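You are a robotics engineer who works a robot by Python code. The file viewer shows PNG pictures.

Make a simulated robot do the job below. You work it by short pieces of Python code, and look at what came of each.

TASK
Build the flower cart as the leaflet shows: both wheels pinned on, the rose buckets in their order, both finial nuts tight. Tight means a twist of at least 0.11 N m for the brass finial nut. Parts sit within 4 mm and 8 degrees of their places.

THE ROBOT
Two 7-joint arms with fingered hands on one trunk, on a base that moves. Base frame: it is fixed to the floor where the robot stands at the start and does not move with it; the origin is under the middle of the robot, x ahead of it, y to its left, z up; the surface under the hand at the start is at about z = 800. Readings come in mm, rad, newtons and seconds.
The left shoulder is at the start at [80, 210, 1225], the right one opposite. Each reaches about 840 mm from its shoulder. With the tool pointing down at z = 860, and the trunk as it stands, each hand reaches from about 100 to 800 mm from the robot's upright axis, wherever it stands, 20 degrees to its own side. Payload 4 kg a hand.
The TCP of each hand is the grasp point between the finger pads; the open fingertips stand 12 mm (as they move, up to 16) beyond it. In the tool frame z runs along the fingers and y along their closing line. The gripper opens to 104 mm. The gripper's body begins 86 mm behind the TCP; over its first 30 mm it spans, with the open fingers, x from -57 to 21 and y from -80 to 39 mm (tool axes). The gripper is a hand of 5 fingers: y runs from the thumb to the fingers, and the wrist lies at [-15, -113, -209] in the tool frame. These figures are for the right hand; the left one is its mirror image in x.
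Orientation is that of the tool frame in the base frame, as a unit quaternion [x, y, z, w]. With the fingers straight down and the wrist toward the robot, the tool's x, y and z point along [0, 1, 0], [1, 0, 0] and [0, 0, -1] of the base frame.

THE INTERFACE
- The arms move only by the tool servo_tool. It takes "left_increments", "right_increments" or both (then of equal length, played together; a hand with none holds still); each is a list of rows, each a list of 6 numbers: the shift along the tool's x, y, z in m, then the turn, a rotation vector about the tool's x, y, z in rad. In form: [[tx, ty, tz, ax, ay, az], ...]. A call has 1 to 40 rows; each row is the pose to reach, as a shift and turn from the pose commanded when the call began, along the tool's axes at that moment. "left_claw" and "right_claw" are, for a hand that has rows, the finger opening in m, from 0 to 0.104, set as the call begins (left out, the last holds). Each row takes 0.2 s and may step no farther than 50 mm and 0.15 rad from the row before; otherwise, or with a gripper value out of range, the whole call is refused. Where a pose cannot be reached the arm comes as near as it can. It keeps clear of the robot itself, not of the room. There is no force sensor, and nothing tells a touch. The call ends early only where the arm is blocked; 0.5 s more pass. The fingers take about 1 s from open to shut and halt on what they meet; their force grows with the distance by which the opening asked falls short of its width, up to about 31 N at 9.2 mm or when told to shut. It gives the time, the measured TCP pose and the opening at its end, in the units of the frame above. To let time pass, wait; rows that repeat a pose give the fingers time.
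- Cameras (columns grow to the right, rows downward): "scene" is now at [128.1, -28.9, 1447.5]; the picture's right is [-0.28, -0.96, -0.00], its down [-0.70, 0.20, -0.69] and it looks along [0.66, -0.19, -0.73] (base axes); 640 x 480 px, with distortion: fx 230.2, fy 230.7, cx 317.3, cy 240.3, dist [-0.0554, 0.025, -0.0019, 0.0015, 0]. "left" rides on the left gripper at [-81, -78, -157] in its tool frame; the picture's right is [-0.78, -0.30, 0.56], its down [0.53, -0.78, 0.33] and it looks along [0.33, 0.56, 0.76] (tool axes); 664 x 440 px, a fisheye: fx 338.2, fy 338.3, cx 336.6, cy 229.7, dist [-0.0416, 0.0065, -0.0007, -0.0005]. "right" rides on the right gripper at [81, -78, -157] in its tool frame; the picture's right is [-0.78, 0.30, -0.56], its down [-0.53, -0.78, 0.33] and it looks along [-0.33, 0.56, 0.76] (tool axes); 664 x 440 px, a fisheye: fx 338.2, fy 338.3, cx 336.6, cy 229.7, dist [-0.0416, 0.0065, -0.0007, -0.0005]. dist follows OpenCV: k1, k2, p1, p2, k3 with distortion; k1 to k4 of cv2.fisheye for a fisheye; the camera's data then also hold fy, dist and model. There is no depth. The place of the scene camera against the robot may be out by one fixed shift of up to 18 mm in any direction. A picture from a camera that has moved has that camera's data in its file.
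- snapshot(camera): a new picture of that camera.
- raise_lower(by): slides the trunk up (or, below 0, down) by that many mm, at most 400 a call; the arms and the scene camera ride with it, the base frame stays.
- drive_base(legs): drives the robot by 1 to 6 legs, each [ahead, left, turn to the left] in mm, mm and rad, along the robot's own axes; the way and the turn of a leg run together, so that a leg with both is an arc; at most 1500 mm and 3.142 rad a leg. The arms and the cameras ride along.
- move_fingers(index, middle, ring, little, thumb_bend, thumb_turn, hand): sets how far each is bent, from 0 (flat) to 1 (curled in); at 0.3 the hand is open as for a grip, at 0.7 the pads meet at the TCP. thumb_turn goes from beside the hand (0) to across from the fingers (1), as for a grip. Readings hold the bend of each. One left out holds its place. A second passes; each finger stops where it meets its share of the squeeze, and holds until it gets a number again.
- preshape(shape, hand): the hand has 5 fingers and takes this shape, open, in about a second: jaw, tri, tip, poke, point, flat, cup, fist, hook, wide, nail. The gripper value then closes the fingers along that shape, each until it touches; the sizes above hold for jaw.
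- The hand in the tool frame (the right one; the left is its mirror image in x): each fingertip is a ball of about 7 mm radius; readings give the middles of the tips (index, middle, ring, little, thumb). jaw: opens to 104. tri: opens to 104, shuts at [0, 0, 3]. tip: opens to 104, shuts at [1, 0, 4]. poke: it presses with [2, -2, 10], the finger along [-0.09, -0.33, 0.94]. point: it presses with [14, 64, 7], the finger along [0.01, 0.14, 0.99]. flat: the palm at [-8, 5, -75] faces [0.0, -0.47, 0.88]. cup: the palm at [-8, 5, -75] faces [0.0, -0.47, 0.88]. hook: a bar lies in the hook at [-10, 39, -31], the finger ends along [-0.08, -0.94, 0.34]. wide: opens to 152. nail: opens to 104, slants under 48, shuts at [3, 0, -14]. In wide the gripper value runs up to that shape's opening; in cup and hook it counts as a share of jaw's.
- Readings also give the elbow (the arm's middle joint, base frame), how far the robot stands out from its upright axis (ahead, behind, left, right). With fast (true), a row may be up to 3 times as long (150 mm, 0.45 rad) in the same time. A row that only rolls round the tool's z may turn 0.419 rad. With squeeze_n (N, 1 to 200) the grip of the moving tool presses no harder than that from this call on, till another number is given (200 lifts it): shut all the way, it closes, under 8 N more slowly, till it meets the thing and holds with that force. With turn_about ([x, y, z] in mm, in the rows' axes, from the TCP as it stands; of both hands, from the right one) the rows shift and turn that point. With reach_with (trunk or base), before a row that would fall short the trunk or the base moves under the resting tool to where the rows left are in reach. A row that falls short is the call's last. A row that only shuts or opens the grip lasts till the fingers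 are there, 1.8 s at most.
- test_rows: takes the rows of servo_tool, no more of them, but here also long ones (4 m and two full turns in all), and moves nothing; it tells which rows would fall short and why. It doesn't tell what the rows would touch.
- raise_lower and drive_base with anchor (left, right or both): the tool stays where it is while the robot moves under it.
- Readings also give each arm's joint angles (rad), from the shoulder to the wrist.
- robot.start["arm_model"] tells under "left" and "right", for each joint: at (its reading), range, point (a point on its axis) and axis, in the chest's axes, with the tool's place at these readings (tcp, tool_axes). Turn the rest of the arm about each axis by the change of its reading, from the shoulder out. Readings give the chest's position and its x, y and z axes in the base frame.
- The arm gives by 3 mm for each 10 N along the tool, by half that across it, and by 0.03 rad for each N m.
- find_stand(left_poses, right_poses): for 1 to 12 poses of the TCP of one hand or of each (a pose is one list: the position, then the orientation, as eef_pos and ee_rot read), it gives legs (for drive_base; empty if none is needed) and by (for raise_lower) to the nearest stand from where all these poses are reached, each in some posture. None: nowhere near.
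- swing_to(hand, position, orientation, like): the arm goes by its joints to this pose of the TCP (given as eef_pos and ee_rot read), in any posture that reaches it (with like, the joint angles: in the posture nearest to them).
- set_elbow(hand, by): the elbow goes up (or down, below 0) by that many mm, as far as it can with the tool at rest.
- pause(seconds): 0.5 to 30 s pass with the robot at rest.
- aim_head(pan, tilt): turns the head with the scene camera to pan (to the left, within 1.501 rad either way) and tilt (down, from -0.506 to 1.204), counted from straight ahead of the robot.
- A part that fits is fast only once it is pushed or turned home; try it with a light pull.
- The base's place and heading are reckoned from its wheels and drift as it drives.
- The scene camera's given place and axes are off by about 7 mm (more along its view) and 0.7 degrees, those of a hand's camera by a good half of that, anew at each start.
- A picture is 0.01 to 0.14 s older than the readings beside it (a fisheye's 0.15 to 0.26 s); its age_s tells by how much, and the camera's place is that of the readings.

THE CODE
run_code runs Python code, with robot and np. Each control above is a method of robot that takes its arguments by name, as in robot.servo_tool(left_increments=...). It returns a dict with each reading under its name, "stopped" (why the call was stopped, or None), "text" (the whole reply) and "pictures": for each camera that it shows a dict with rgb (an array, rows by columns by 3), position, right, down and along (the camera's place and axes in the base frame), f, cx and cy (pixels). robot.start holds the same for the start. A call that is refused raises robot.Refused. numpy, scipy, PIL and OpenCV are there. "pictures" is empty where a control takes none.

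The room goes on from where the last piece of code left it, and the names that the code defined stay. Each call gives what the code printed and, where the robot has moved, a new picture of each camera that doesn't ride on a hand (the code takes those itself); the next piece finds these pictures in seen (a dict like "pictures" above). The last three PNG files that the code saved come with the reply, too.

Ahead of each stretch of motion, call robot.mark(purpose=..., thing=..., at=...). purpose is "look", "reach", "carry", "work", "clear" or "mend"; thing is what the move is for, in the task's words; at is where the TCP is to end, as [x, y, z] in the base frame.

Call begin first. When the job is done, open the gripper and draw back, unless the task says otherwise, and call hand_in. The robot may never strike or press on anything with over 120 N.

Request:
begin()

```text
The code runs in /workdir/runs/start0.
t: 0.0
left_eef_pos: [546.8, 79.9, 1089.6]
left_ee_rot: [0.707, 0.707, 0.0, -0.001]
left_grip_width: 103.6
left_shape: jaw
left_bend: [0.3, 0.3, 0.3, 0.3, 0.3, 0.97]
left_fingertips: [[-6.6, 58.3, 2.7], [11.1, 59.2, 4.1], [28.5, 59.7, 0.5], [42.5, 56.7, -18.7], [-0.2, -59.0, 1.8]]
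left_joint angles: [-0.443, 0.953, 0.175, 1.658, -0.342, -1.943, 0.061]
left_elbow: [291.0, 108.4, 1036.1]
right_eef_pos: [484.8, -341.2, 1094.9]
right_ee_rot: [0.707, 0.707, 0.001, -0.001]
right_grip_width: 103.5
right_shape: jaw
right_bend: [0.3, 0.3, 0.3, 0.3, 0.3, 0.97]
right_fingertips: [[5.8, 57.4, 3.4], [-10.1, 58.7, 4.1], [-28.2, 58.1, 0.0], [-43.5, 57.3, -18.6], [0.3, -59.3, 2.0]]
right_joint angles: [0.815, 0.958, -0.433, 1.838, 0.674, -1.977, 0.075]
right_elbow: [235.0, -387.3, 1040.5]
trunk travel left (down, up): [-600.0, 240.0]
robot x, y, heading: [1.7, -1.0, 0.007]
stands out: [623.0, 270.0, 295.0, 453.0]
chest position: [4.0, -1.3, 1224.4]
chest axes: [[1.0, 0.0, -0.0027], [0.0, 1.0, 0.0011], [0.0027, -0.0011, 1.0]]
head pan, tilt: [-0.283, 0.812]
at 0 s; pictures: scene
```

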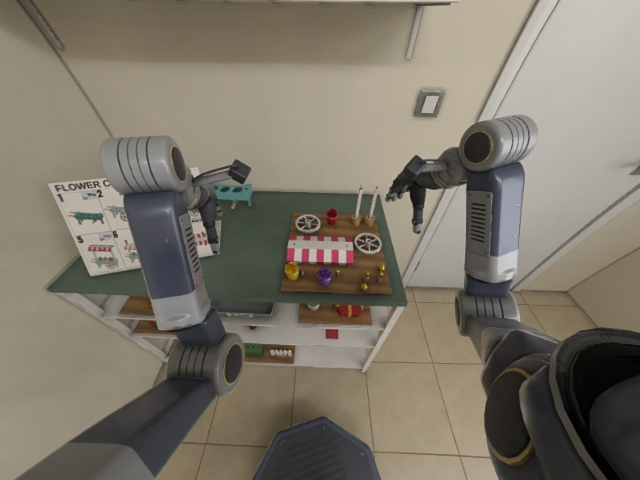

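```python
from PIL import Image
import cv2, json
print({k:v for k,v in robot.start.items() if k not in('pictures','text')})
def save(p,name,scale=1,crop=None):
    im=Image.fromarray(p['rgb'])
    if crop: im=im.crop(crop)
    if scale!=1: im=im.resize((int(im.width*scale),int(im.height*scale)),Image.LANCZOS)
    im.save(name)
S={}
for c in ['scene','left','right']:
    r=robot.snapshot(camera=c)
    S[c]=r['pictures'][c]
    print({k:v for k,v in S[c].items() if k!='rgb'})
save(S['left'],'l.png',2);save(S['right'],'r.png',2);save(S['scene'],'s.png',3.5,(30,140,430,330))
```

```text
{'stopped': None, 't': 0.0, 'left_eef_pos': [546.8, 79.9, 1089.6], 'left_ee_rot': [0.707, 0.707, 0.0, -0.001], 'left_grip_width': 103.6, 'left_shape': 'jaw', 'left_bend': [0.3, 0.3, 0.3, 0.3, 0.3, 0.97], 'left_fingertips': [[-6.6, 58.3, 2.7], [11.1, 59.2, 4.1], [28.5, 59.7, 0.5], [42.5, 56.7, -18.7], [-0.2, -59.0, 1.8]], 'left_joint angles': [-0.443, 0.953, 0.175, 1.658, -0.342, -1.943, 0.061], 'left_elbow': [291.0, 108.4, 1036.1], 'right_eef_pos': [484.8, -341.2, 1094.9], 'right_ee_rot': [0.707, 0.707, 0.001, -0.001], 'right_grip_width': 103.5, 'right_shape': 'jaw', 'right_bend': [0.3, 0.3, 0.3, 0.3, 0.3, 0.97], 'right_fingertips': [[5.8, 57.4, 3.4], [-10.1, 58.7, 4.1], [-28.2, 58.1, 0.0], [-43.5, 57.3, -18.6], [0.3, -59.3, 2.0]], 'right_joint angles': [0.815, 0.958, -0.433, 1.838, 0.674, -1.977, 0.075], 'right_elbow': [235.0, -387.3, 1040.5], 'trunk travel left (down, up)': [-600.0, 240.0], 'robot x, y, heading': [1.7, -1.0, 0.007], 'stands out': [623.0, 270.0, 295.0, 453.0], 'chest position': [4.0, -1.3, 1224.4], 'chest axes': [[1.0, 0.0, -0.0027], [0.0, 1.0, 0.0011], [0.0027, -0.0011, 1.0]], 'head pan, tilt': [-0.283, 0.812], 'arm_model': {'left': {'at': [-0.44366, 0.95365, 0.17401, 1.65876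, -0.34261, -1.94308, 0.06144], 'range': [[-1.8675, 1.8675], [-1.15192, 2.16421], [-2.56563, 2.56563], [0.03491, 2.56563], [-2.86234, 2.86234], [-2.00713, 2.00713], [-3.00197, 3.00197]], 'point': [[76.4, 211.4, 70.1], [76.6, 211.3, 0.1], [143.1, 179.8, -51.8], [286.3, 107.9, -188.9], [320.5, 109.6, -97.0], [426.5, 98.1, 76.9], [468.9, 98.1, 21.2]], 'axis': [[-0.0027, 0.0011, 1.0], [-0.4293, -0.9032, -0.0002], [-0.7382, 0.3507, 0.5763], [-0.3327, -0.9324, 0.1413], [-0.5198, 0.0563, -0.8524], [-0.049, -0.9981, -0.0361], [-0.6054, 0.0009, 0.7959]], 'slides': [False, False, False, False, False, False, False], 'tcp': [541.0, 82.9, -131.8], 'tool_axes': [[0.0001, 1.0, -0.0011], [1.0, 0.0, 0.0045], [0.0045, -0.0011, -1.0]]}, 'right': {'at': [0.81577, 0.95819, -0.43284, 1.83801, 0.67387, -1.97798, 0.07418], 'range': [[-1.8675, 1.8675], [-1.15192, 2.16421], [-2.56563, 2.56563], [0.03491, 2.56563], [-2.86234, 2.86234], [-2.00713, 2.00713], [-3.00197, 3.00197]], 'point': [[76.4, -208.6, 70.5], [76.6, -208.7, 0.5], [127.2, -262.3, -51.0], [232.1, -385.8, -186.2], [264.7, -367.2, -95.6], [364.6, -353.1, 81.7], [406.9, -353.1, 26.0]], 'axis': [[0.0027, -0.0011, -1.0], [-0.7283, -0.6853, -0.0013], [0.5623, -0.5965, -0.5728], [-0.4967, -0.7974, 0.3427], [0.4893, 0.0689, 0.8694], [0.0591, -0.9972, 0.0457], [0.6052, -0.0006, -0.7961]], 'slides': [False, False, False, False, False, False, False], 'tcp': [478.9, -338.3, -127.0], 'tool_axes': [[-0.0001, 1.0, -0.0008], [1.0, 0.0001, 0.0043], [0.0043, -0.0008, -1.0]]}}}
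{'position': array([ 128.1,  -28.9, 1447.5]), 'right': array([-2.792e-01, -9.602e-01, -3.000e-04]), 'down': array([-0.6989,  0.2034, -0.6857]), 'along': array([ 0.6585, -0.1912, -0.7279]), 'f': 230.2, 'cx': 317.3, 'cy': 240.3, 'fy': 230.7, 'dist': array([-0.0554,  0.025 , -0.0019,  0.0015,  0.    ]), 'model': 'radial', 'age_s': 0.045}
{'position': array([ 468.5,   -3.1, 1246.6]), 'right': array([-0.295 , -0.7762, -0.5572]), 'down': array([-0.7782,  0.5335, -0.3311]), 'along': array([ 0.5543,  0.336 , -0.7615]), 'f': 338.2, 'cx': 336.6, 'cy': 229.7, 'fy': 338.3, 'dist': array([-0.0416,  0.0065, -0.0007, -0.0005]), 'model': 'fisheye', 'age_s': 0.236}
{'position': array([ 406.4, -259.8, 1250.9]), 'right': array([ 0.2958, -0.7764,  0.5565]), 'down': array([-0.7774, -0.5342, -0.3321]), 'along': array([ 0.5551, -0.3343, -0.7617]), 'f': 338.2, 'cx': 336.6, 'cy': 229.7, 'fy': 338.3, 'dist': array([-0.0416,  0.0065, -0.0007, -0.0005]), 'model': 'fisheye', 'age_s': 0.219}
at 0 s; pictures: l.png, r.png, s.png
```

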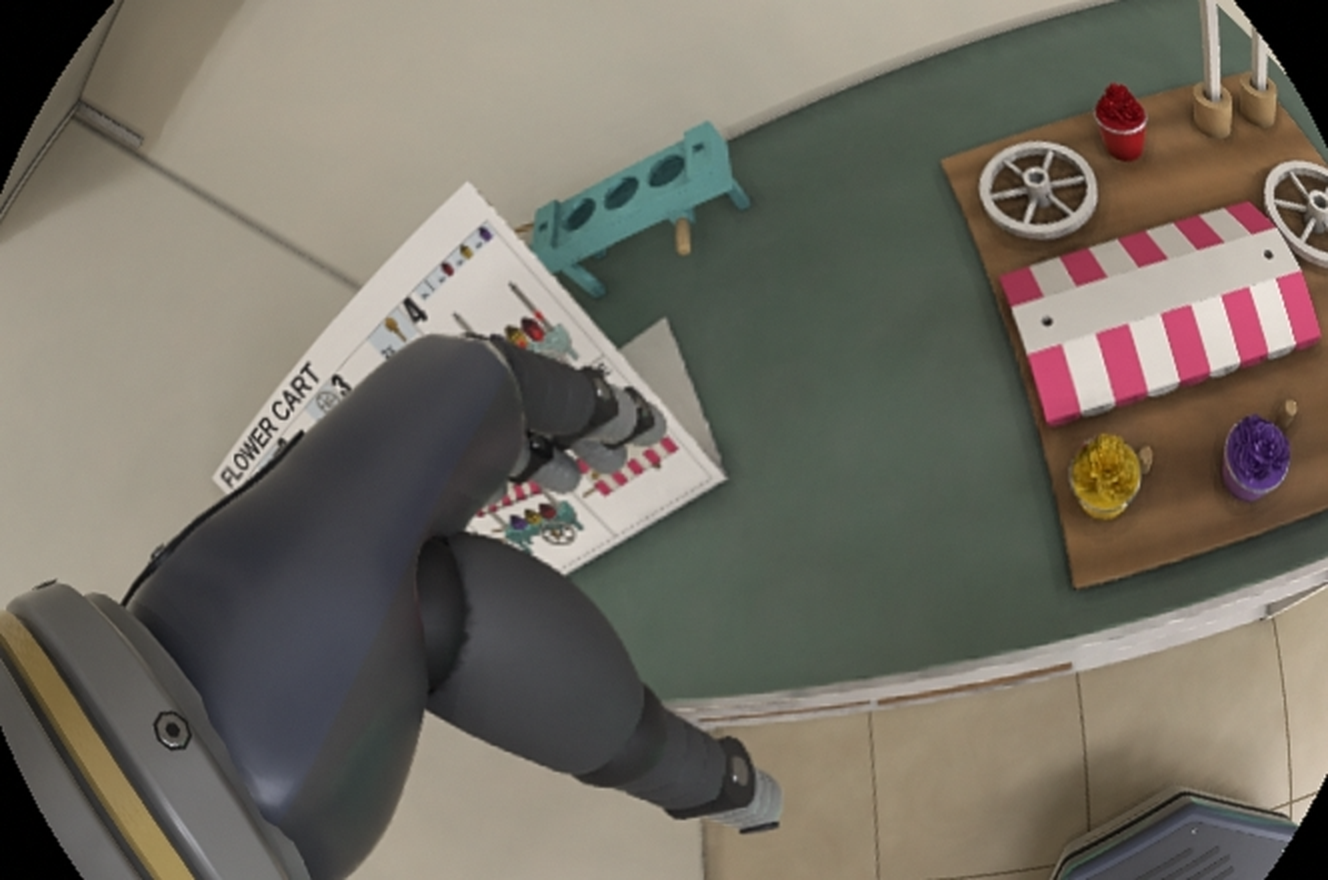

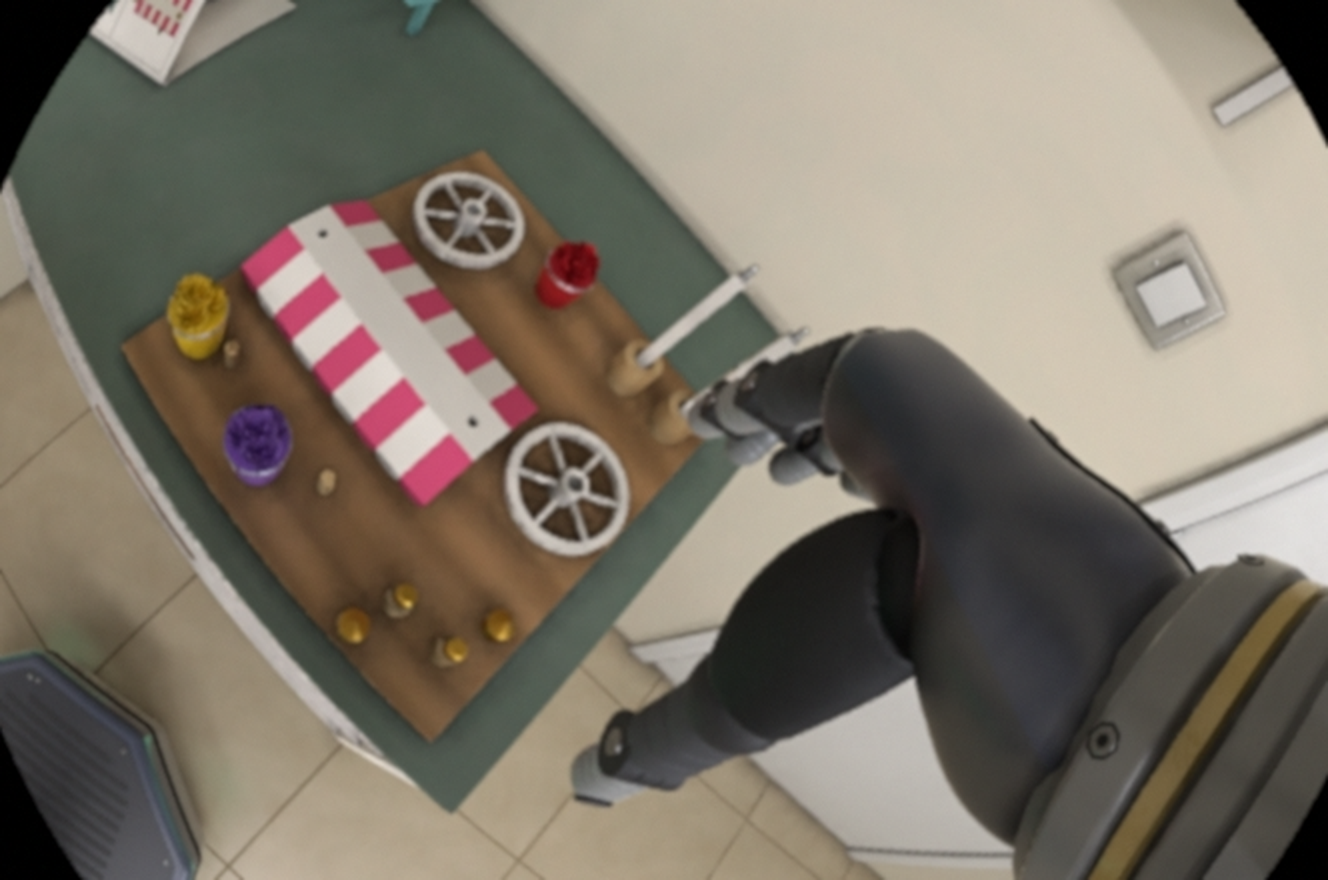

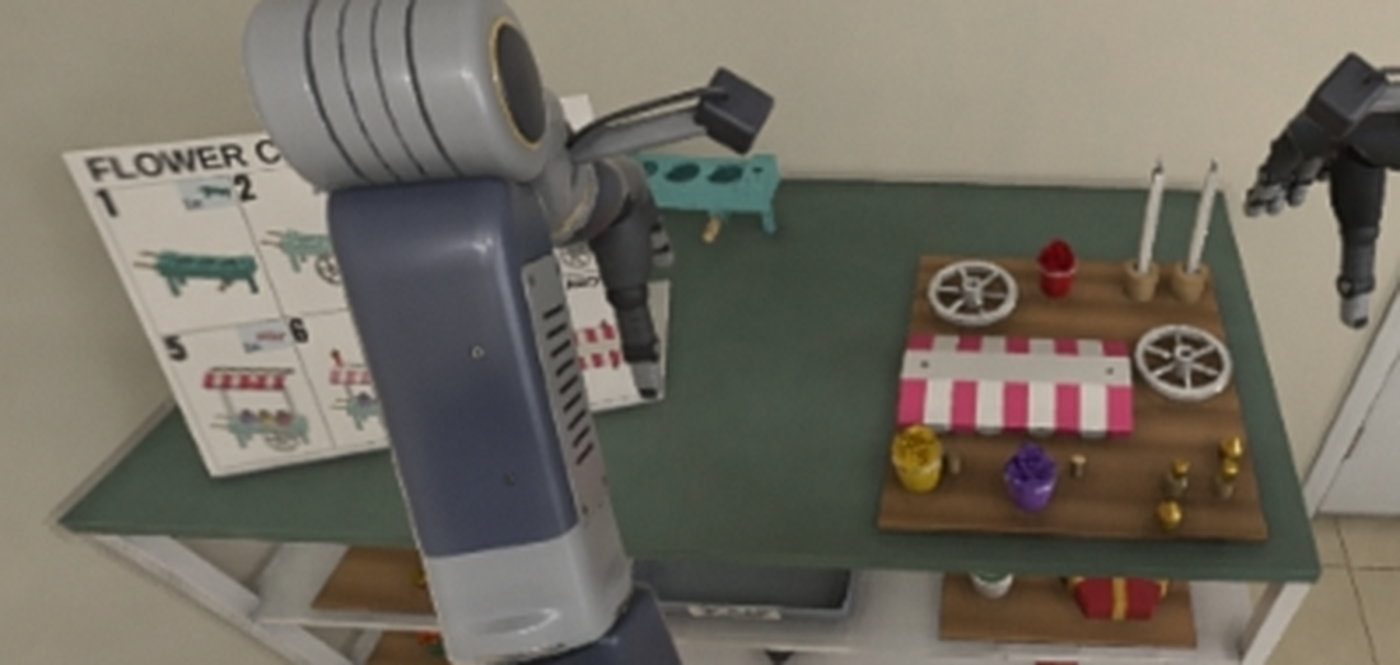

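```python
from scipy.spatial.transform import Rotation as Rot, Slerp
np.set_printoptions(precision=3,suppress=True,linewidth=150)
def Kmat(p): return np.array([[p['f'],0,p['cx']],[0,p.get('fy',p['f']),p['cy']],[0,0,1.]])
def camR(p):
    R=np.array([p['right'],p['down'],p['along']],float).T
    u,s,vt=np.linalg.svd(R); return u@vt
def ray(p,uv):
    uv=np.array(uv,float).reshape(-1,1,2)
    if p['model']=='fisheye': n=cv2.fisheye.undistortPoints(uv,Kmat(p),np.array(p['dist'],float))
    else: n=cv2.undistortPointsIter(uv,Kmat(p),np.array(p['dist'],float),None,None,(cv2.TERM_CRITERIA_COUNT|cv2.TERM_CRITERIA_EPS,100,1e-9))
    n=n.reshape(-1,2); d=np.c_[n,np.ones(len(n))]@camR(p).T
    d/=np.linalg.norm(d,axis=1,keepdims=True)
    return d[0] if len(d)==1 else d
def proj(p,X):
    X=np.array(X,float).reshape(-1,3); c=(X-p['position'])@camR(p)
    if p['model']=='fisheye':
        r=np.hypot(c[:,0],c[:,1]); th=np.arctan2(r,c[:,2]); k=p['dist']
        td=th*(1+k[0]*th**2+k[1]*th**4+k[2]*th**6+k[3]*th**8)
        s=td/np.maximum(r,1e-9)
        uv=np.c_[p['f']*c[:,0]*s+p['cx'],p['fy']*c[:,1]*s+p['cy']]
    else:
        uv=cv2.projectPoints(c.reshape(-1,1,3),np.zeros(3),np.zeros(3),Kmat(p),np.array(p['dist'],float))[0].reshape(-1,2)
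    return uv[0] if len(uv)==1 else uv
def onz(p,uv,z):
    d=ray(p,uv); o=np.array(p['position'],float)
    if d.ndim==1: return o+d*(z-o[2])/d[2]
    return o+d*((z-o[2])/d[:,2])[:,None]
def tri(obs):
    A=np.zeros((3,3));b=np.zeros(3)
    for p,uv in obs:
        d=ray(p,uv);M=np.eye(3)-np.outer(d,d);A+=M;b+=M@p['position']
    X=np.linalg.solve(A,b)
    return X,[np.round(proj(p,X)-np.array(uv),1) for p,uv in obs]
L,Rr,Sc=S['left'],S['right'],S['scene']
def l2(u,v): return ((u+.5)/2-.5,(v+.5)/2-.5)
def s2(u,v): return (30+(u+.5)/3.5-.5,140+(v+.5)/3.5-.5)
pts={'tray FL':(l2(1076,587),l2(123,348),s2(879,525)),
'tray BL':(l2(942,159),l2(484,151),s2(920,255)),
'hole1':(l2(1047,321),l2(323,233),s2(925,365)),
'hole2':(l2(1268,254),l2(473,422),s2(1110,370)),
'hub1':(l2(1037,177),l2(474,210),s2(973,285)),
'leafBR':(l2(725,480),l2(165,82),s2(664,398)),
}
for k,(a,b,c) in pts.items():
    print(k,tri([(L,a),(Rr,b)]),tri([(L,a),(Rr,b),(Sc,c)]))
for k,uv in {'tableFL':s2(60,523),'tableFR':s2(1318,575),'tableBR':s2(1222,192),'back':s2(780,181),'leafBL':s2(213,476),'leafBR':s2(664,398),'foot':s2(770,230)}.items(): print(k,onz(Sc,uv,800))
print('leafTR',tri([(L,l2(469,182)),(Sc,s2(588,95))]))
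print('leafTL',tri([(L,l2(212,475)),(Sc,s2(63,152))]))
for k,uv in {'footR':l2(742,207),'footL':l2(597,295)}.items(): print(k,onz(L,uv,800))
```

```text
tray FL (array([535.912, -36.513, 809.747]), [array([-0.9, -3.8]), array([-2.5,  2.3])]) (array([537.607, -31.22 , 800.45 ]), [array([-4.7, -1.5]), array([-3.2,  2.6]), array([ 1.9, -0.7])])
tray BL (array([ 889.862, -155.04 ,  815.989]), [array([-0.8, -1.7]), array([-1.3,  1.2])]) (array([ 896.322, -150.258,  808.637]), [array([-3.7,  0.6]), array([-2.9,  0.8]), array([ 2.2, -0.8])])
hole1 (array([ 685.156, -114.446,  846.962]), [array([-1.1, -3. ]), array([-2.1,  2. ])]) (array([ 688.827, -110.58 ,  838.648]), [array([-4.1, -0.2]), array([-3.4,  2.5]), array([ 1.7, -1.1])])
hole2 (array([ 624.247, -286.917,  850.974]), [array([-1.2, -3.3]), array([-2.5,  2.4])]) (array([ 625.286, -286.04 ,  845.11 ]), [array([-2.6, -1. ]), array([-4. ,  3.1]), array([ 1.1, -1.3])])
hub1 (array([ 792.536, -192.727,  842.897]), [array([-1. , -2.1]), array([-1.6,  1.5])]) (array([ 795.86 , -189.652,  836.899]), [array([-3. ,  0.2]), array([-3.3,  1.6]), array([ 1.6, -1.1])])
leafBR (array([755.266, 157.664, 798.536]), [array([-1.1, -3.4]), array([-2.4,  2.1])]) (array([764.149, 167.918, 786.029]), [array([-4., -2.]), array([-2.3,  2.5]), array([ 1.3, -0.2])])
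tableFL [749.07  722.584 800.   ]
tableFR [ 377.525 -387.425  800.   ]
tableBR [ 919.51  -564.459  800.   ]
back [1115.434   13.046  800.   ]
leafBL [770.684 606.976 800.   ]
leafBR [751.277 168.489 800.   ]
foot [1008.254   35.435  800.   ]
leafTR (array([ 989.586,  180.359, 1026.852]), [array([0.2, 0.7]), array([ 0.1, -0.3])])
leafTL (array([ 952.516,  616.856, 1057.345]), [array([-0.1, -0.1]), array([0. , 0.1])])
footR [1006.557   23.704  800.   ]
footL [1038.928  210.015  800.   ]
at 0 s; pictures: none, as the robot has not moved
```

```python
ST=dict(robot.start)
def T(pos,R):
    M=np.eye(4);M[:3,:3]=R;M[:3,3]=pos;return M
def meas(h,st=None):
    st=st or ST
    return T(st[h+'_eef_pos'],Rot.from_quat(st[h+'_ee_rot']).as_matrix())
CMD={h:meas(h) for h in('left','right')}
def upd(r):
    for k,v in r.items():
        if k not in('pictures',): ST[k]=v
    return r
def rv(v): return Rot.from_rotvec(np.array(v,float)).as_matrix()
def Rz(a): return rv([0,0,a])
def Ry(a): return rv([0,a,0])
def Rx(a): return rv([a,0,0])
DOWN=np.array([[0,1,0],[1,0,0],[0,0,-1.]]).T
def ang(Ra,Rb): return np.linalg.norm(Rot.from_matrix(Ra.T@Rb).as_rotvec())
def path(start,wps,step=40,astep=0.12,blend=30,ease=True,last=None):
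    """dense poses through waypoints, corners rounded"""
    P=[start]+list(wps)
    k=step/astep
    seg=[max(np.linalg.norm(b[:3,3]-a[:3,3]),k*ang(a[:3,:3],b[:3,:3]),1e-6) for a,b in zip(P[:-1],P[1:])]
    s=np.r_[0,np.cumsum(seg)];Ltot=s[-1]
    sl=Slerp(s,Rot.from_matrix([p[:3,:3] for p in P]))
    pos=np.array([p[:3,3] for p in P])
    def at(x):
        w=min(blend,x,Ltot-x)
        xs=np.clip(x+np.linspace(-w,w,9),0,Ltot)
        p=np.array([np.interp(xs,s,pos[:,i]).mean() for i in range(3)])
        return T(p,sl(xs).mean().as_matrix())
    xs=[];x=0
    if not ease:
        n=int(np.ceil(Ltot/step-1e-9));xs=list(np.linspace(0,Ltot,n+1)[1:])
    else:
        last=last or step*0.35
        g=np.linspace(0,Ltot,400)
        v=np.minimum(step,np.minimum(np.sqrt((step*.4)**2+2*step*.45*g),np.sqrt((last*.7)**2+2*max(last*.8,step*.15)*(Ltot-g))))
        t=np.r_[0,np.cumsum(np.diff(g)/v[1:])];n=max(1,int(np.ceil(t[-1])))
        xs=list(np.interp(np.linspace(0,t[-1],n+1)[1:],t,g))
    return [at(min(x,Ltot)) for x in xs]
def rows_of(h,poses):
    Ci=np.linalg.inv(CMD[h]);out=[]
    for p in poses:
        D=Ci@p;out.append(list(map(float,np.r_[D[:3,3]/1000,Rot.from_matrix(D[:3,:3]).as_rotvec()])))
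    return out
def status(h):
    m=meas(h);c=CMD[h]
    print(h,'pos',m[:3,3].round(1),'err',(m[:3,3]-c[:3,3]).round(1),'rot err',Rot.from_matrix(m[:3,:3]@c[:3,:3].T).as_rotvec().round(3),'grip',ST[h+'_grip_width'],'q',ST[h+'_joint angles'])
def play(left=None,right=None,lc=None,rc=None,quiet=False,**kw):
    d={'left':left,'right':right};d={h:list(v) for h,v in d.items() if v is not None}
    n=max(len(v) for v in d.values())
    for h in d: d[h]+= [d[h][-1]]*(n-len(d[h]))
    for i in range(0,n,40):
        a={}
        for h in d:
            a[h+'_increments']=rows_of(h,d[h][i:i+40])
            c=lc if h=='left' else rc
            if c is not None and i==0: a[h+'_claw']=c/1000
        r=upd(robot.servo_tool(**a,**kw))
        for h in d: CMD[h]=d[h][i:i+40][-1].copy()
        if r['stopped']:
            print('STOPPED',r['stopped']);print(r['text'])
            for h in d: status(h);CMD[h]=meas(h)
            return r
    if not quiet:
        for h in d: status(h)
    return r
def go(h,wps,claw=None,step=40,astep=0.12,blend=30,ease=True,last=None,**kw):
    if isinstance(wps,np.ndarray) and wps.ndim==2: wps=[wps]
    ps=path(CMD[h],wps,step,astep,blend,ease,last)
    return play(**{h:ps,('lc' if h=='left' else 'rc'):claw},**kw)
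def test(h,wps,**kw):
    r=robot.test_rows(**{h+'_increments':rows_of(h,wps)},**kw);return r['text'] if isinstance(r,dict) else r
PICS=[]
def snap(c,tag=''):
    r=upd(robot.snapshot(camera=c));p=r['pictures'][c];p['tag']=tag;p['cam']=c
    p['st']={k:v for k,v in ST.items() if k not in('pictures','text','arm_model')};p['id']=len(PICS);PICS.append(p);return p
for c in S:
    S[c]['cam']=c;S[c]['tag']='start';S[c]['st']={k:v for k,v in ST.items() if k not in('pictures','text','arm_model')};S[c]['id']=len(PICS);PICS.append(S[c])
tgt=T([660,465,1100],Ry(-0.12)@DOWN)
print(test('left',[tgt]))
```

```text
every row is in reach
left fingertips at the last pose, as now bent (base frame): [[717.0, 461.0, 1105.0], [718.0, 478.0, 1104.0], [719.0, 495.0, 1108.0], [713.0, 510.0, 1126.0], [601.0, 467.0, 1092.0]]
at 0 s; pictures: scene
```

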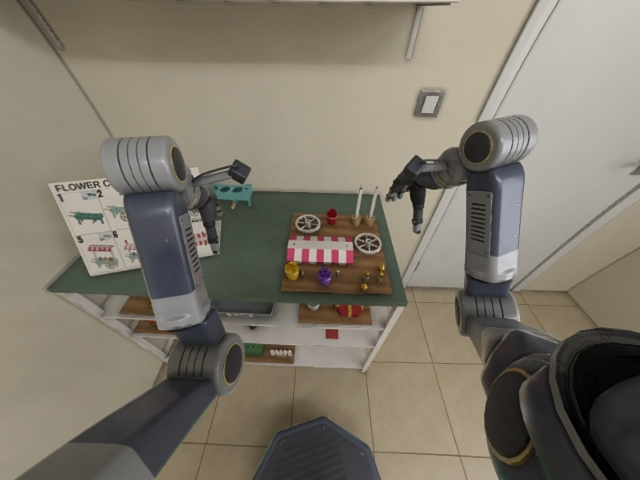

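```python
def campred(h,M):
    p=dict(S[h]);m=meas(h,S[h]['st']);D=M@np.linalg.inv(m)
    p['position']=D[:3,:3]@S[h]['position']+D[:3,3]
    for k in('right','down','along'):p[k]=D[:3,:3]@S[h][k]
    return p
corn=[[755,160,800],[770,607,800],[952,617,1050],[985,180,1030]]
tgt=T([670,490,1100],Rz(-0.1)@Ry(-0.15)@DOWN)
print(proj(campred('left',tgt),corn))
robot.mark(purpose='look',thing='leaflet',at=[670,490,1100])
go('left',tgt,step=48)
p=snap('left','leaflet');save(p,'l.png',2.4)
```

```text
[[609.659 171.274]
 [377.009 343.005]
 [232.168 191.974]
 [464.775   2.08 ]]
left pos [ 669.8  493.1 1100.2] err [-0.2  3.1  0.2] rot err [ 0.002 -0.     0.004] grip 103.8 q [0.452, 1.368, 0.459, 0.724, 0.087, -1.457, -0.778]
at 3 s; pictures: scene, l.png
```

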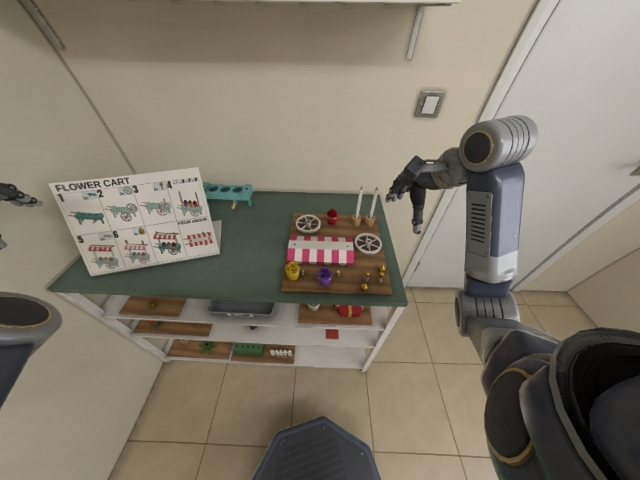

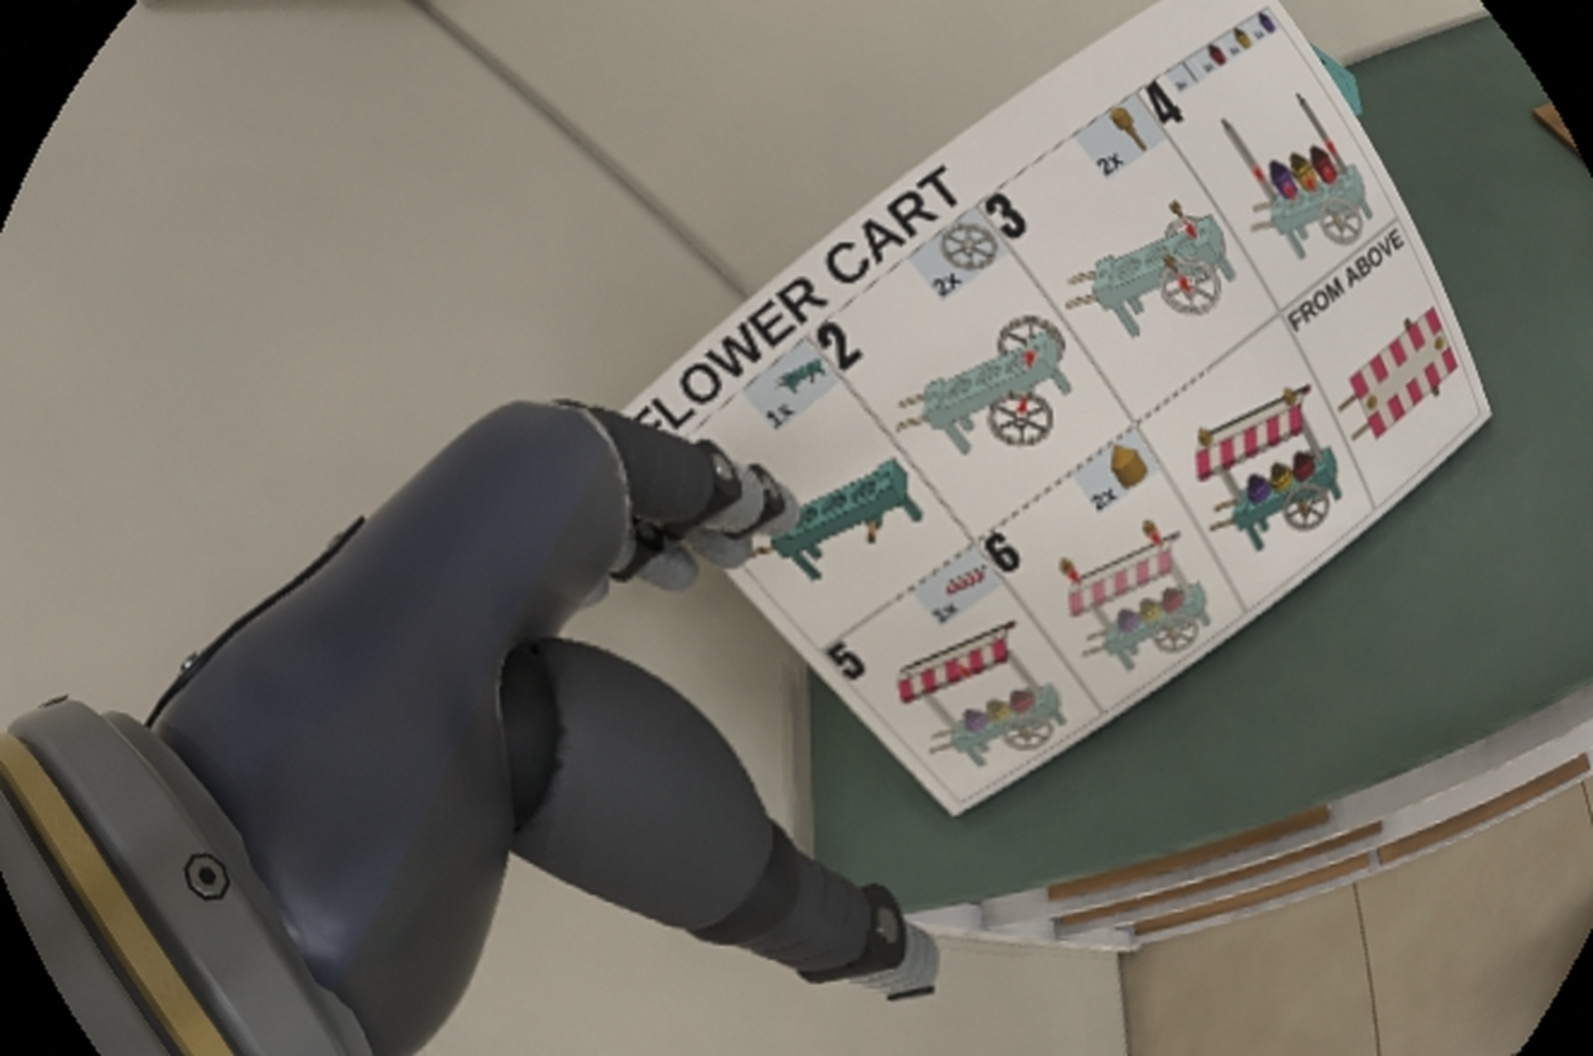

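```python
pl=p
s1=snap('scene','clear')
def u24(u,v): return ((u+.5)/2.4-.5,(v+.5)/2.4-.5)
BL=tri([(pl,u24(955,817)),(s1,(90.5,276))]);BR=tri([(pl,u24(1491,416)),(s1,(219.5,253.5))])
print(BL,BR)
def virt(p,target,up,f,W=900,H=700):
    z=np.array(target,float)-p['position'];z/=np.linalg.norm(z)
    y=-np.array(up,float);y-=z*(y@z);y/=np.linalg.norm(y);x=np.cross(y,z)
    uu,vv=np.meshgrid(np.arange(W)-W/2,np.arange(H)-H/2)
    d=uu[...,None]*x+vv[...,None]*y+f*z
    uv=proj(p,(d.reshape(-1,3)+p['position'])).reshape(H,W,2).astype(np.float32)
    im=cv2.remap(p['rgb'],uv[...,0],uv[...,1],cv2.INTER_LANCZOS4)
    q=dict(position=np.array(p['position']),right=x,down=y,along=z,f=f,fy=f,cx=W/2,cy=H/2,dist=np.zeros(5),model='radial',rgb=im)
    return q
def plane_img(p,O,ex,ey,W,H,res):
    uu,vv=np.meshgrid(np.arange(W)*res,np.arange(H)*res)
    X=np.array(O)+uu[...,None]*np.array(ex)+vv[...,None]*np.array(ey)
    uv=proj(p,X.reshape(-1,3)).reshape(H,W,2).astype(np.float32)
    return cv2.remap(p['rgb'],uv[...,0],uv[...,1],cv2.INTER_LANCZOS4)
ex=BR[0]-BL[0];wd=np.linalg.norm(ex);ex/=wd
hz=np.cross([0,0,1],ex);hz/=np.linalg.norm(hz)
upv=hz*np.cos(0.9)+np.array([0,0,1])*np.sin(0.9)
im=plane_img(pl,BL[0]+upv*300-ex*10,ex,-upv,int(470/.28),int(310/.28),.28)
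Image.fromarray(im).save('a.png')
im=plane_img(pl,BL[0]+upv*290+ex*215,ex,-upv,int(240/.17),int(290/.17),.17)
Image.fromarray(im).save('b.png')
save(s1,'s.png',4,(30,150,430,390))
```

```text
(array([735.622, 567.52 , 837.587]), [array([-0.7,  3.3]), array([ 1.4, -1.2])]) (array([731.499, 163.273, 819.404]), [array([-0.1, -0.4]), array([-0. ,  0.1])])
at 3 s; pictures: a.png, b.png, s.png
```

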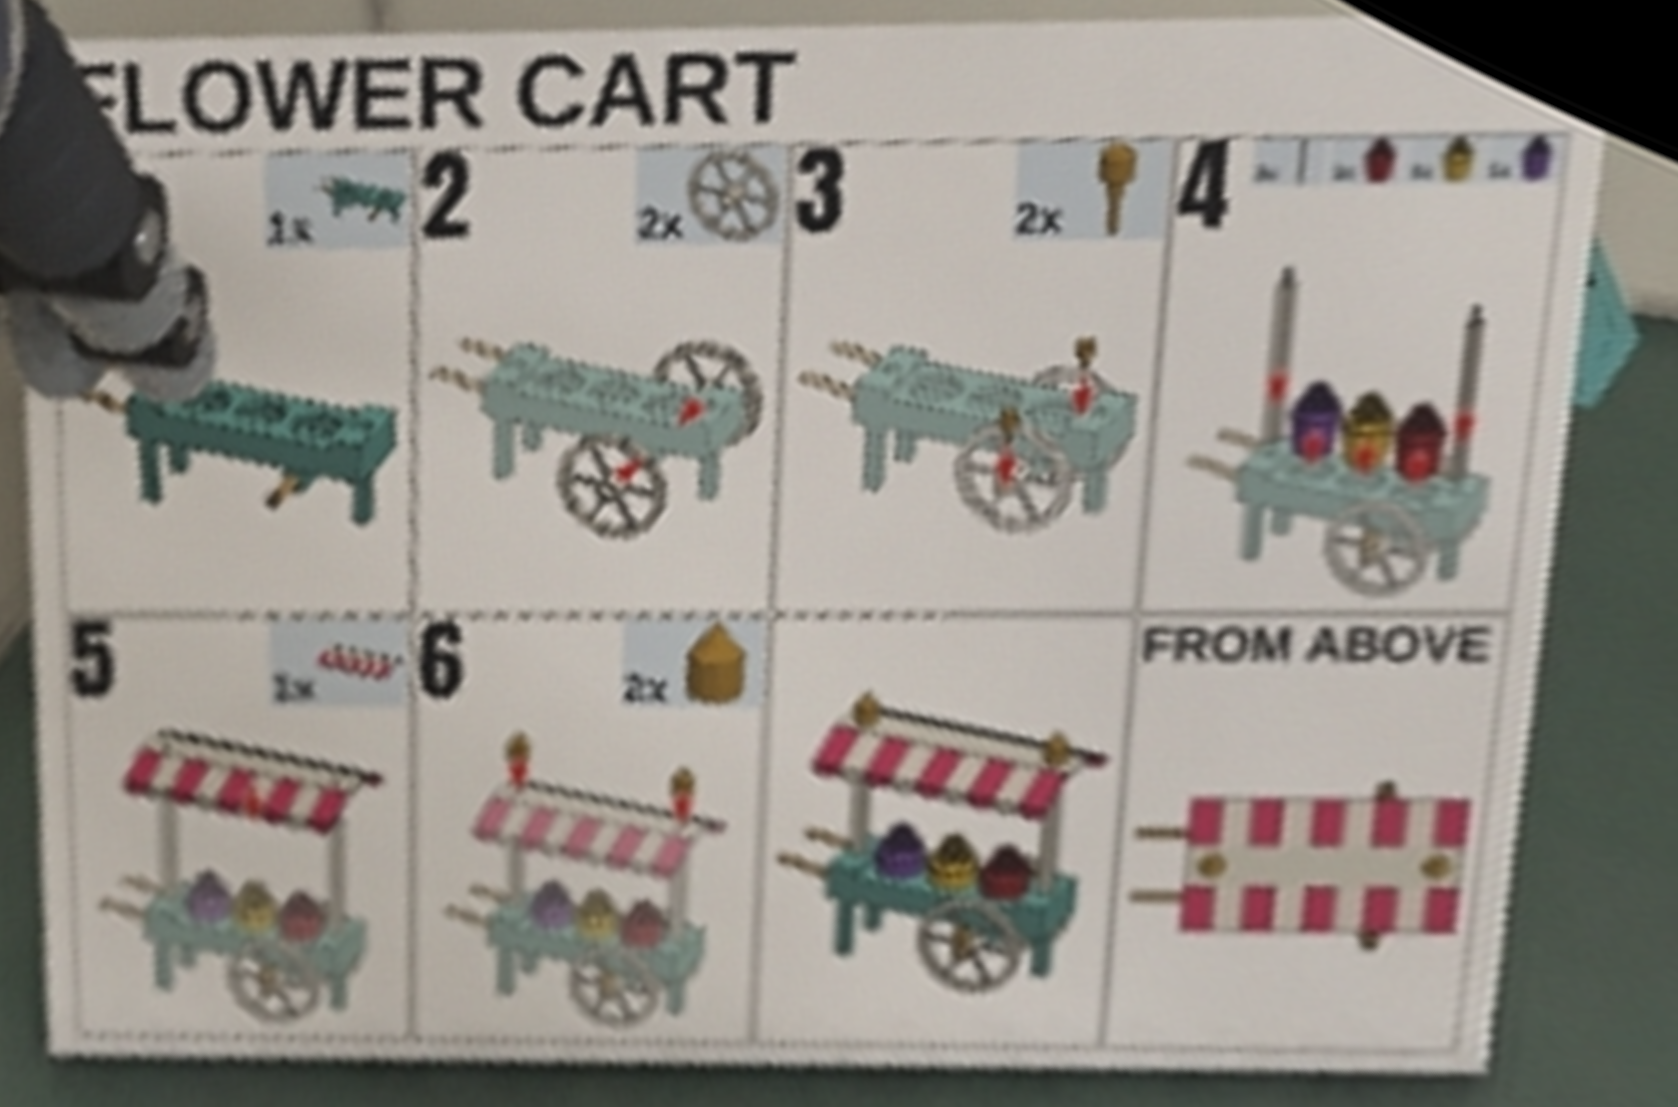

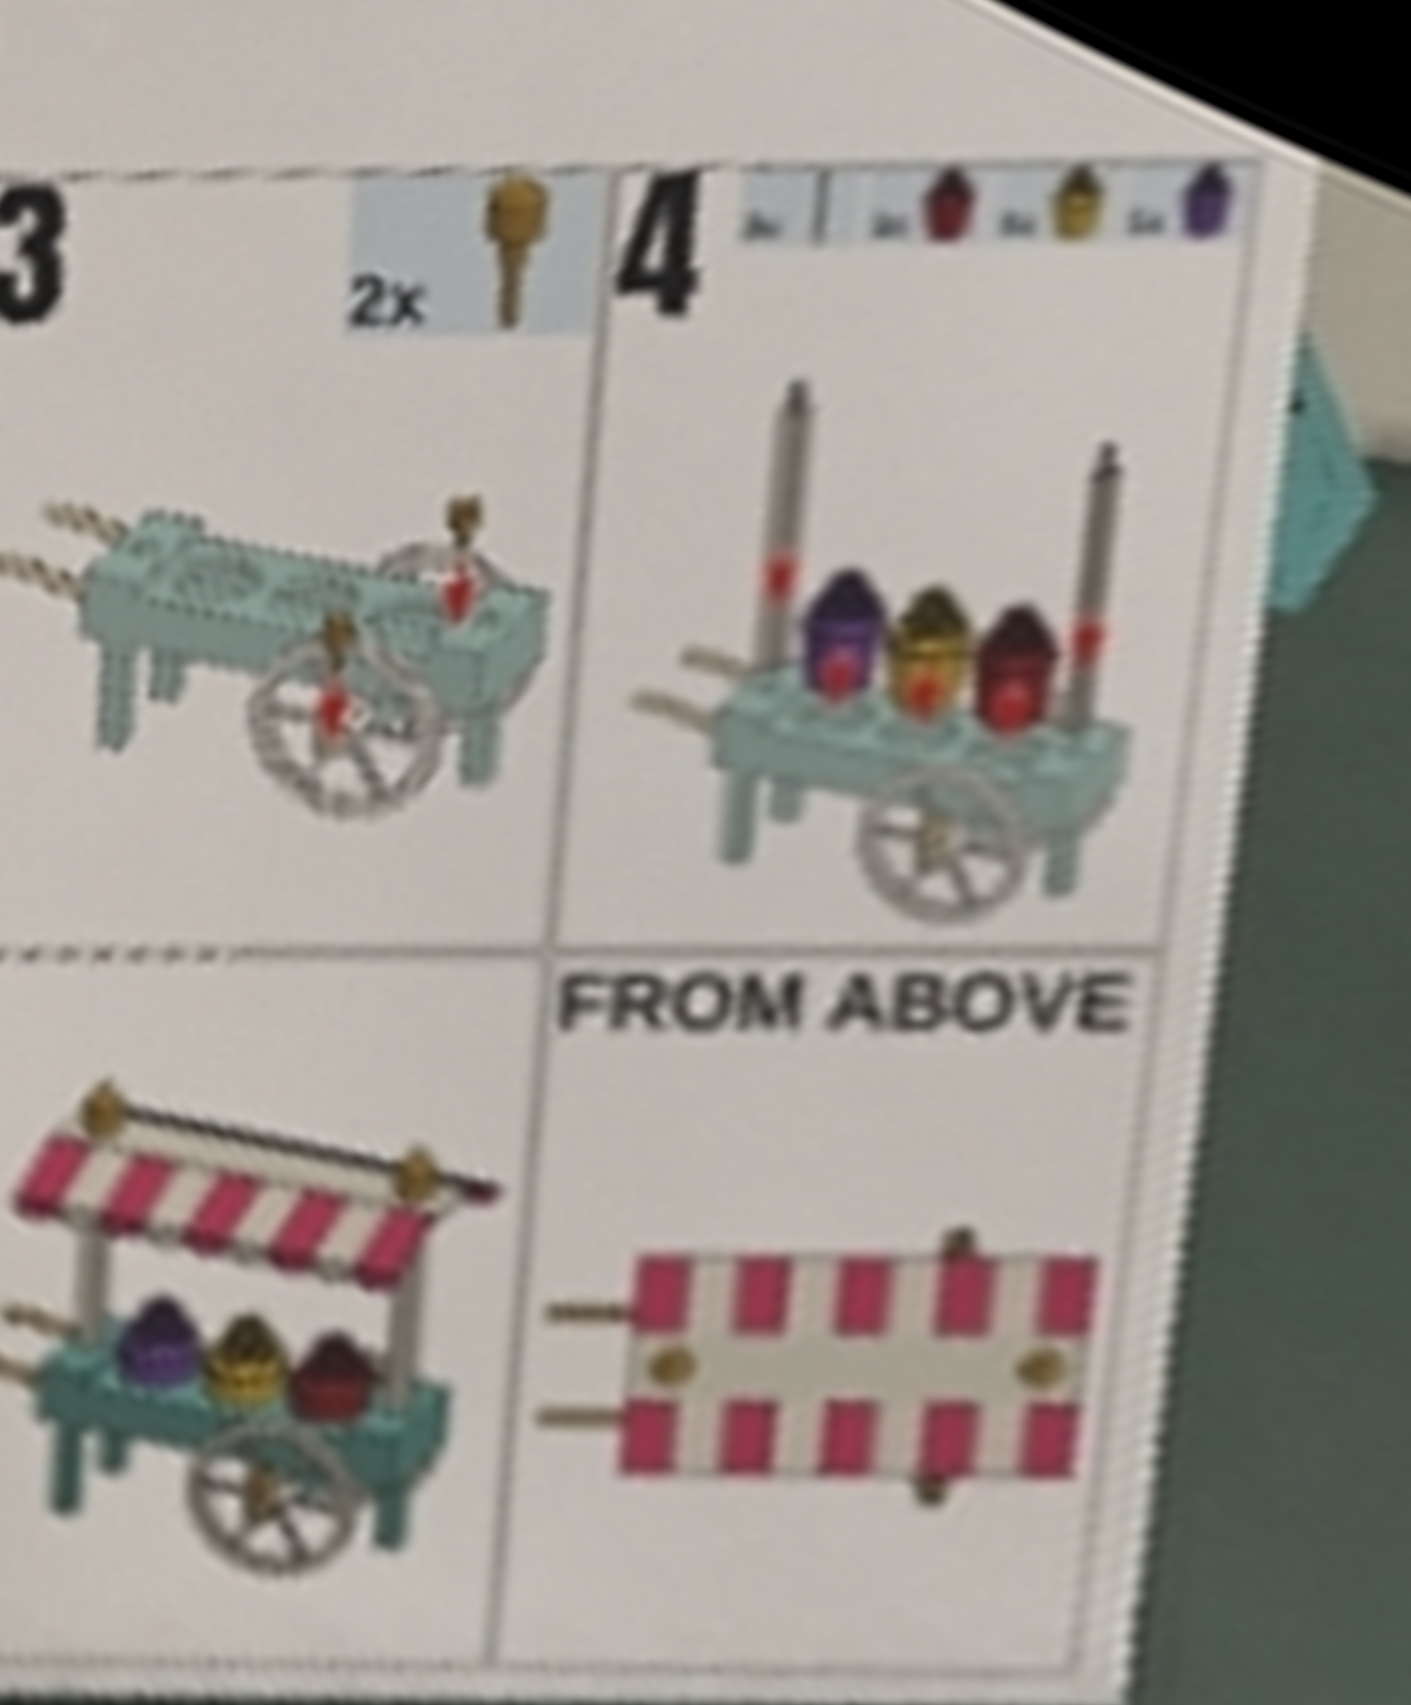

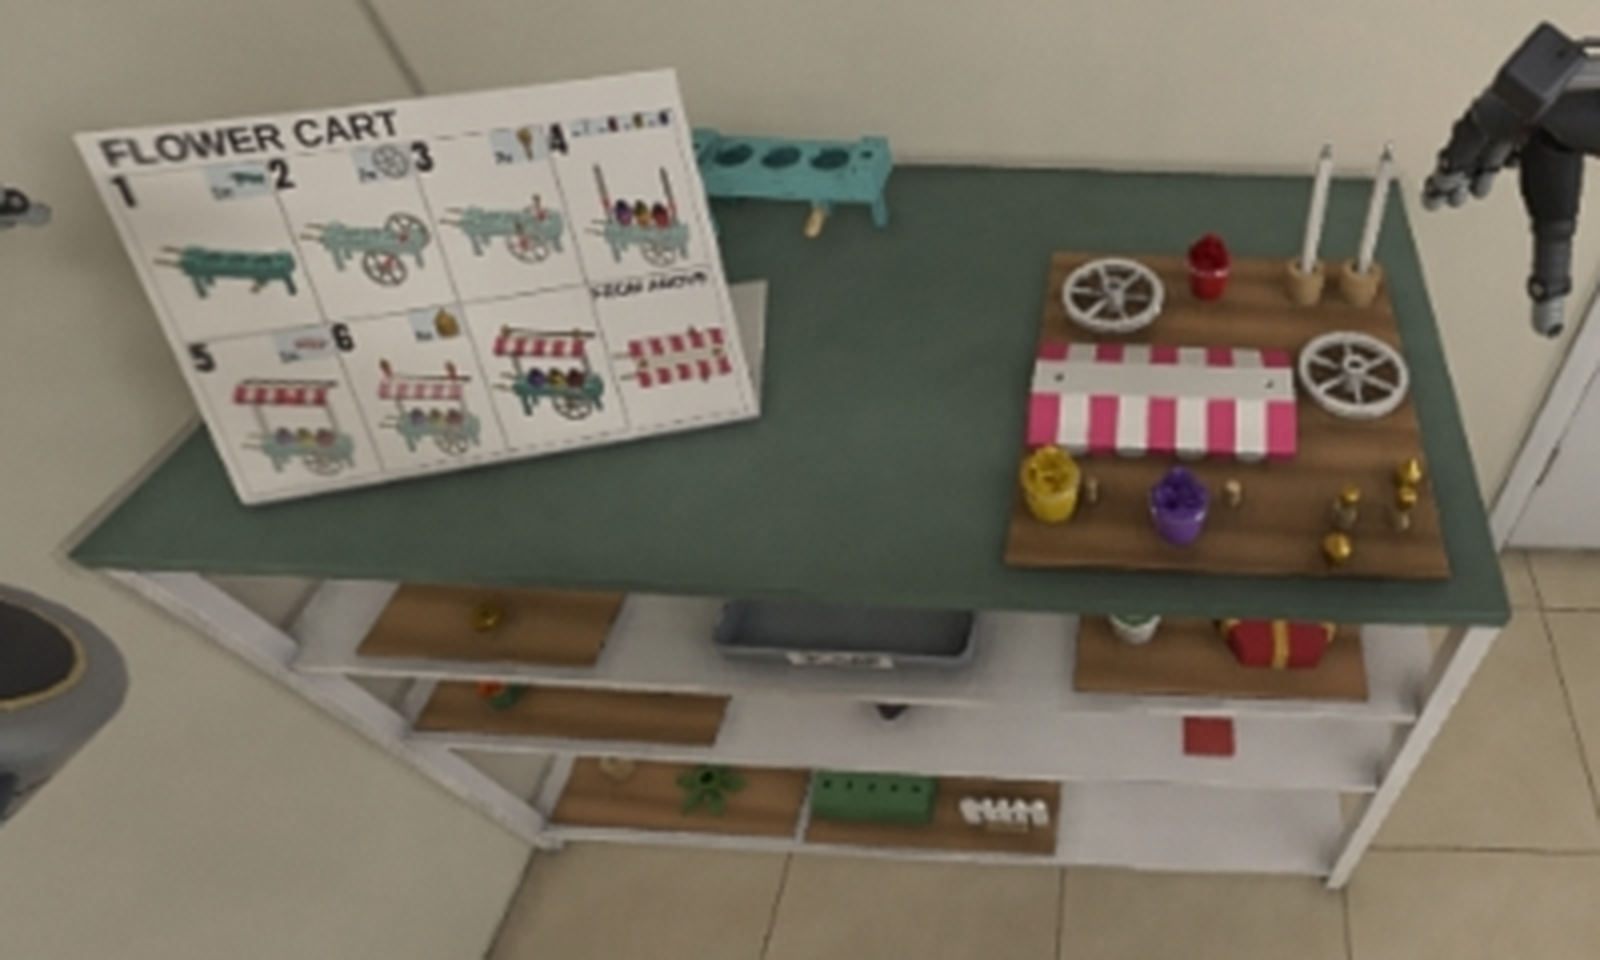

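```python
def zoom(p,target,f,W=900,H=700,up=(0,0,1)):
    return virt(p,target,up,f,W,H)
vb=zoom(L,[1050,120,850],2600,1300,800);Image.fromarray(vb['rgb']).save('a.png')
vt=zoom(Rr,[500,-260,830],2600,1300,900);Image.fromarray(vt['rgb']).save('b.png')
vw=zoom(L,[770,-270,860],2200,1400,1000);Image.fromarray(vw['rgb']).save('c.png')
```

```text
at 3 s; pictures: a.png, b.png, c.png
```

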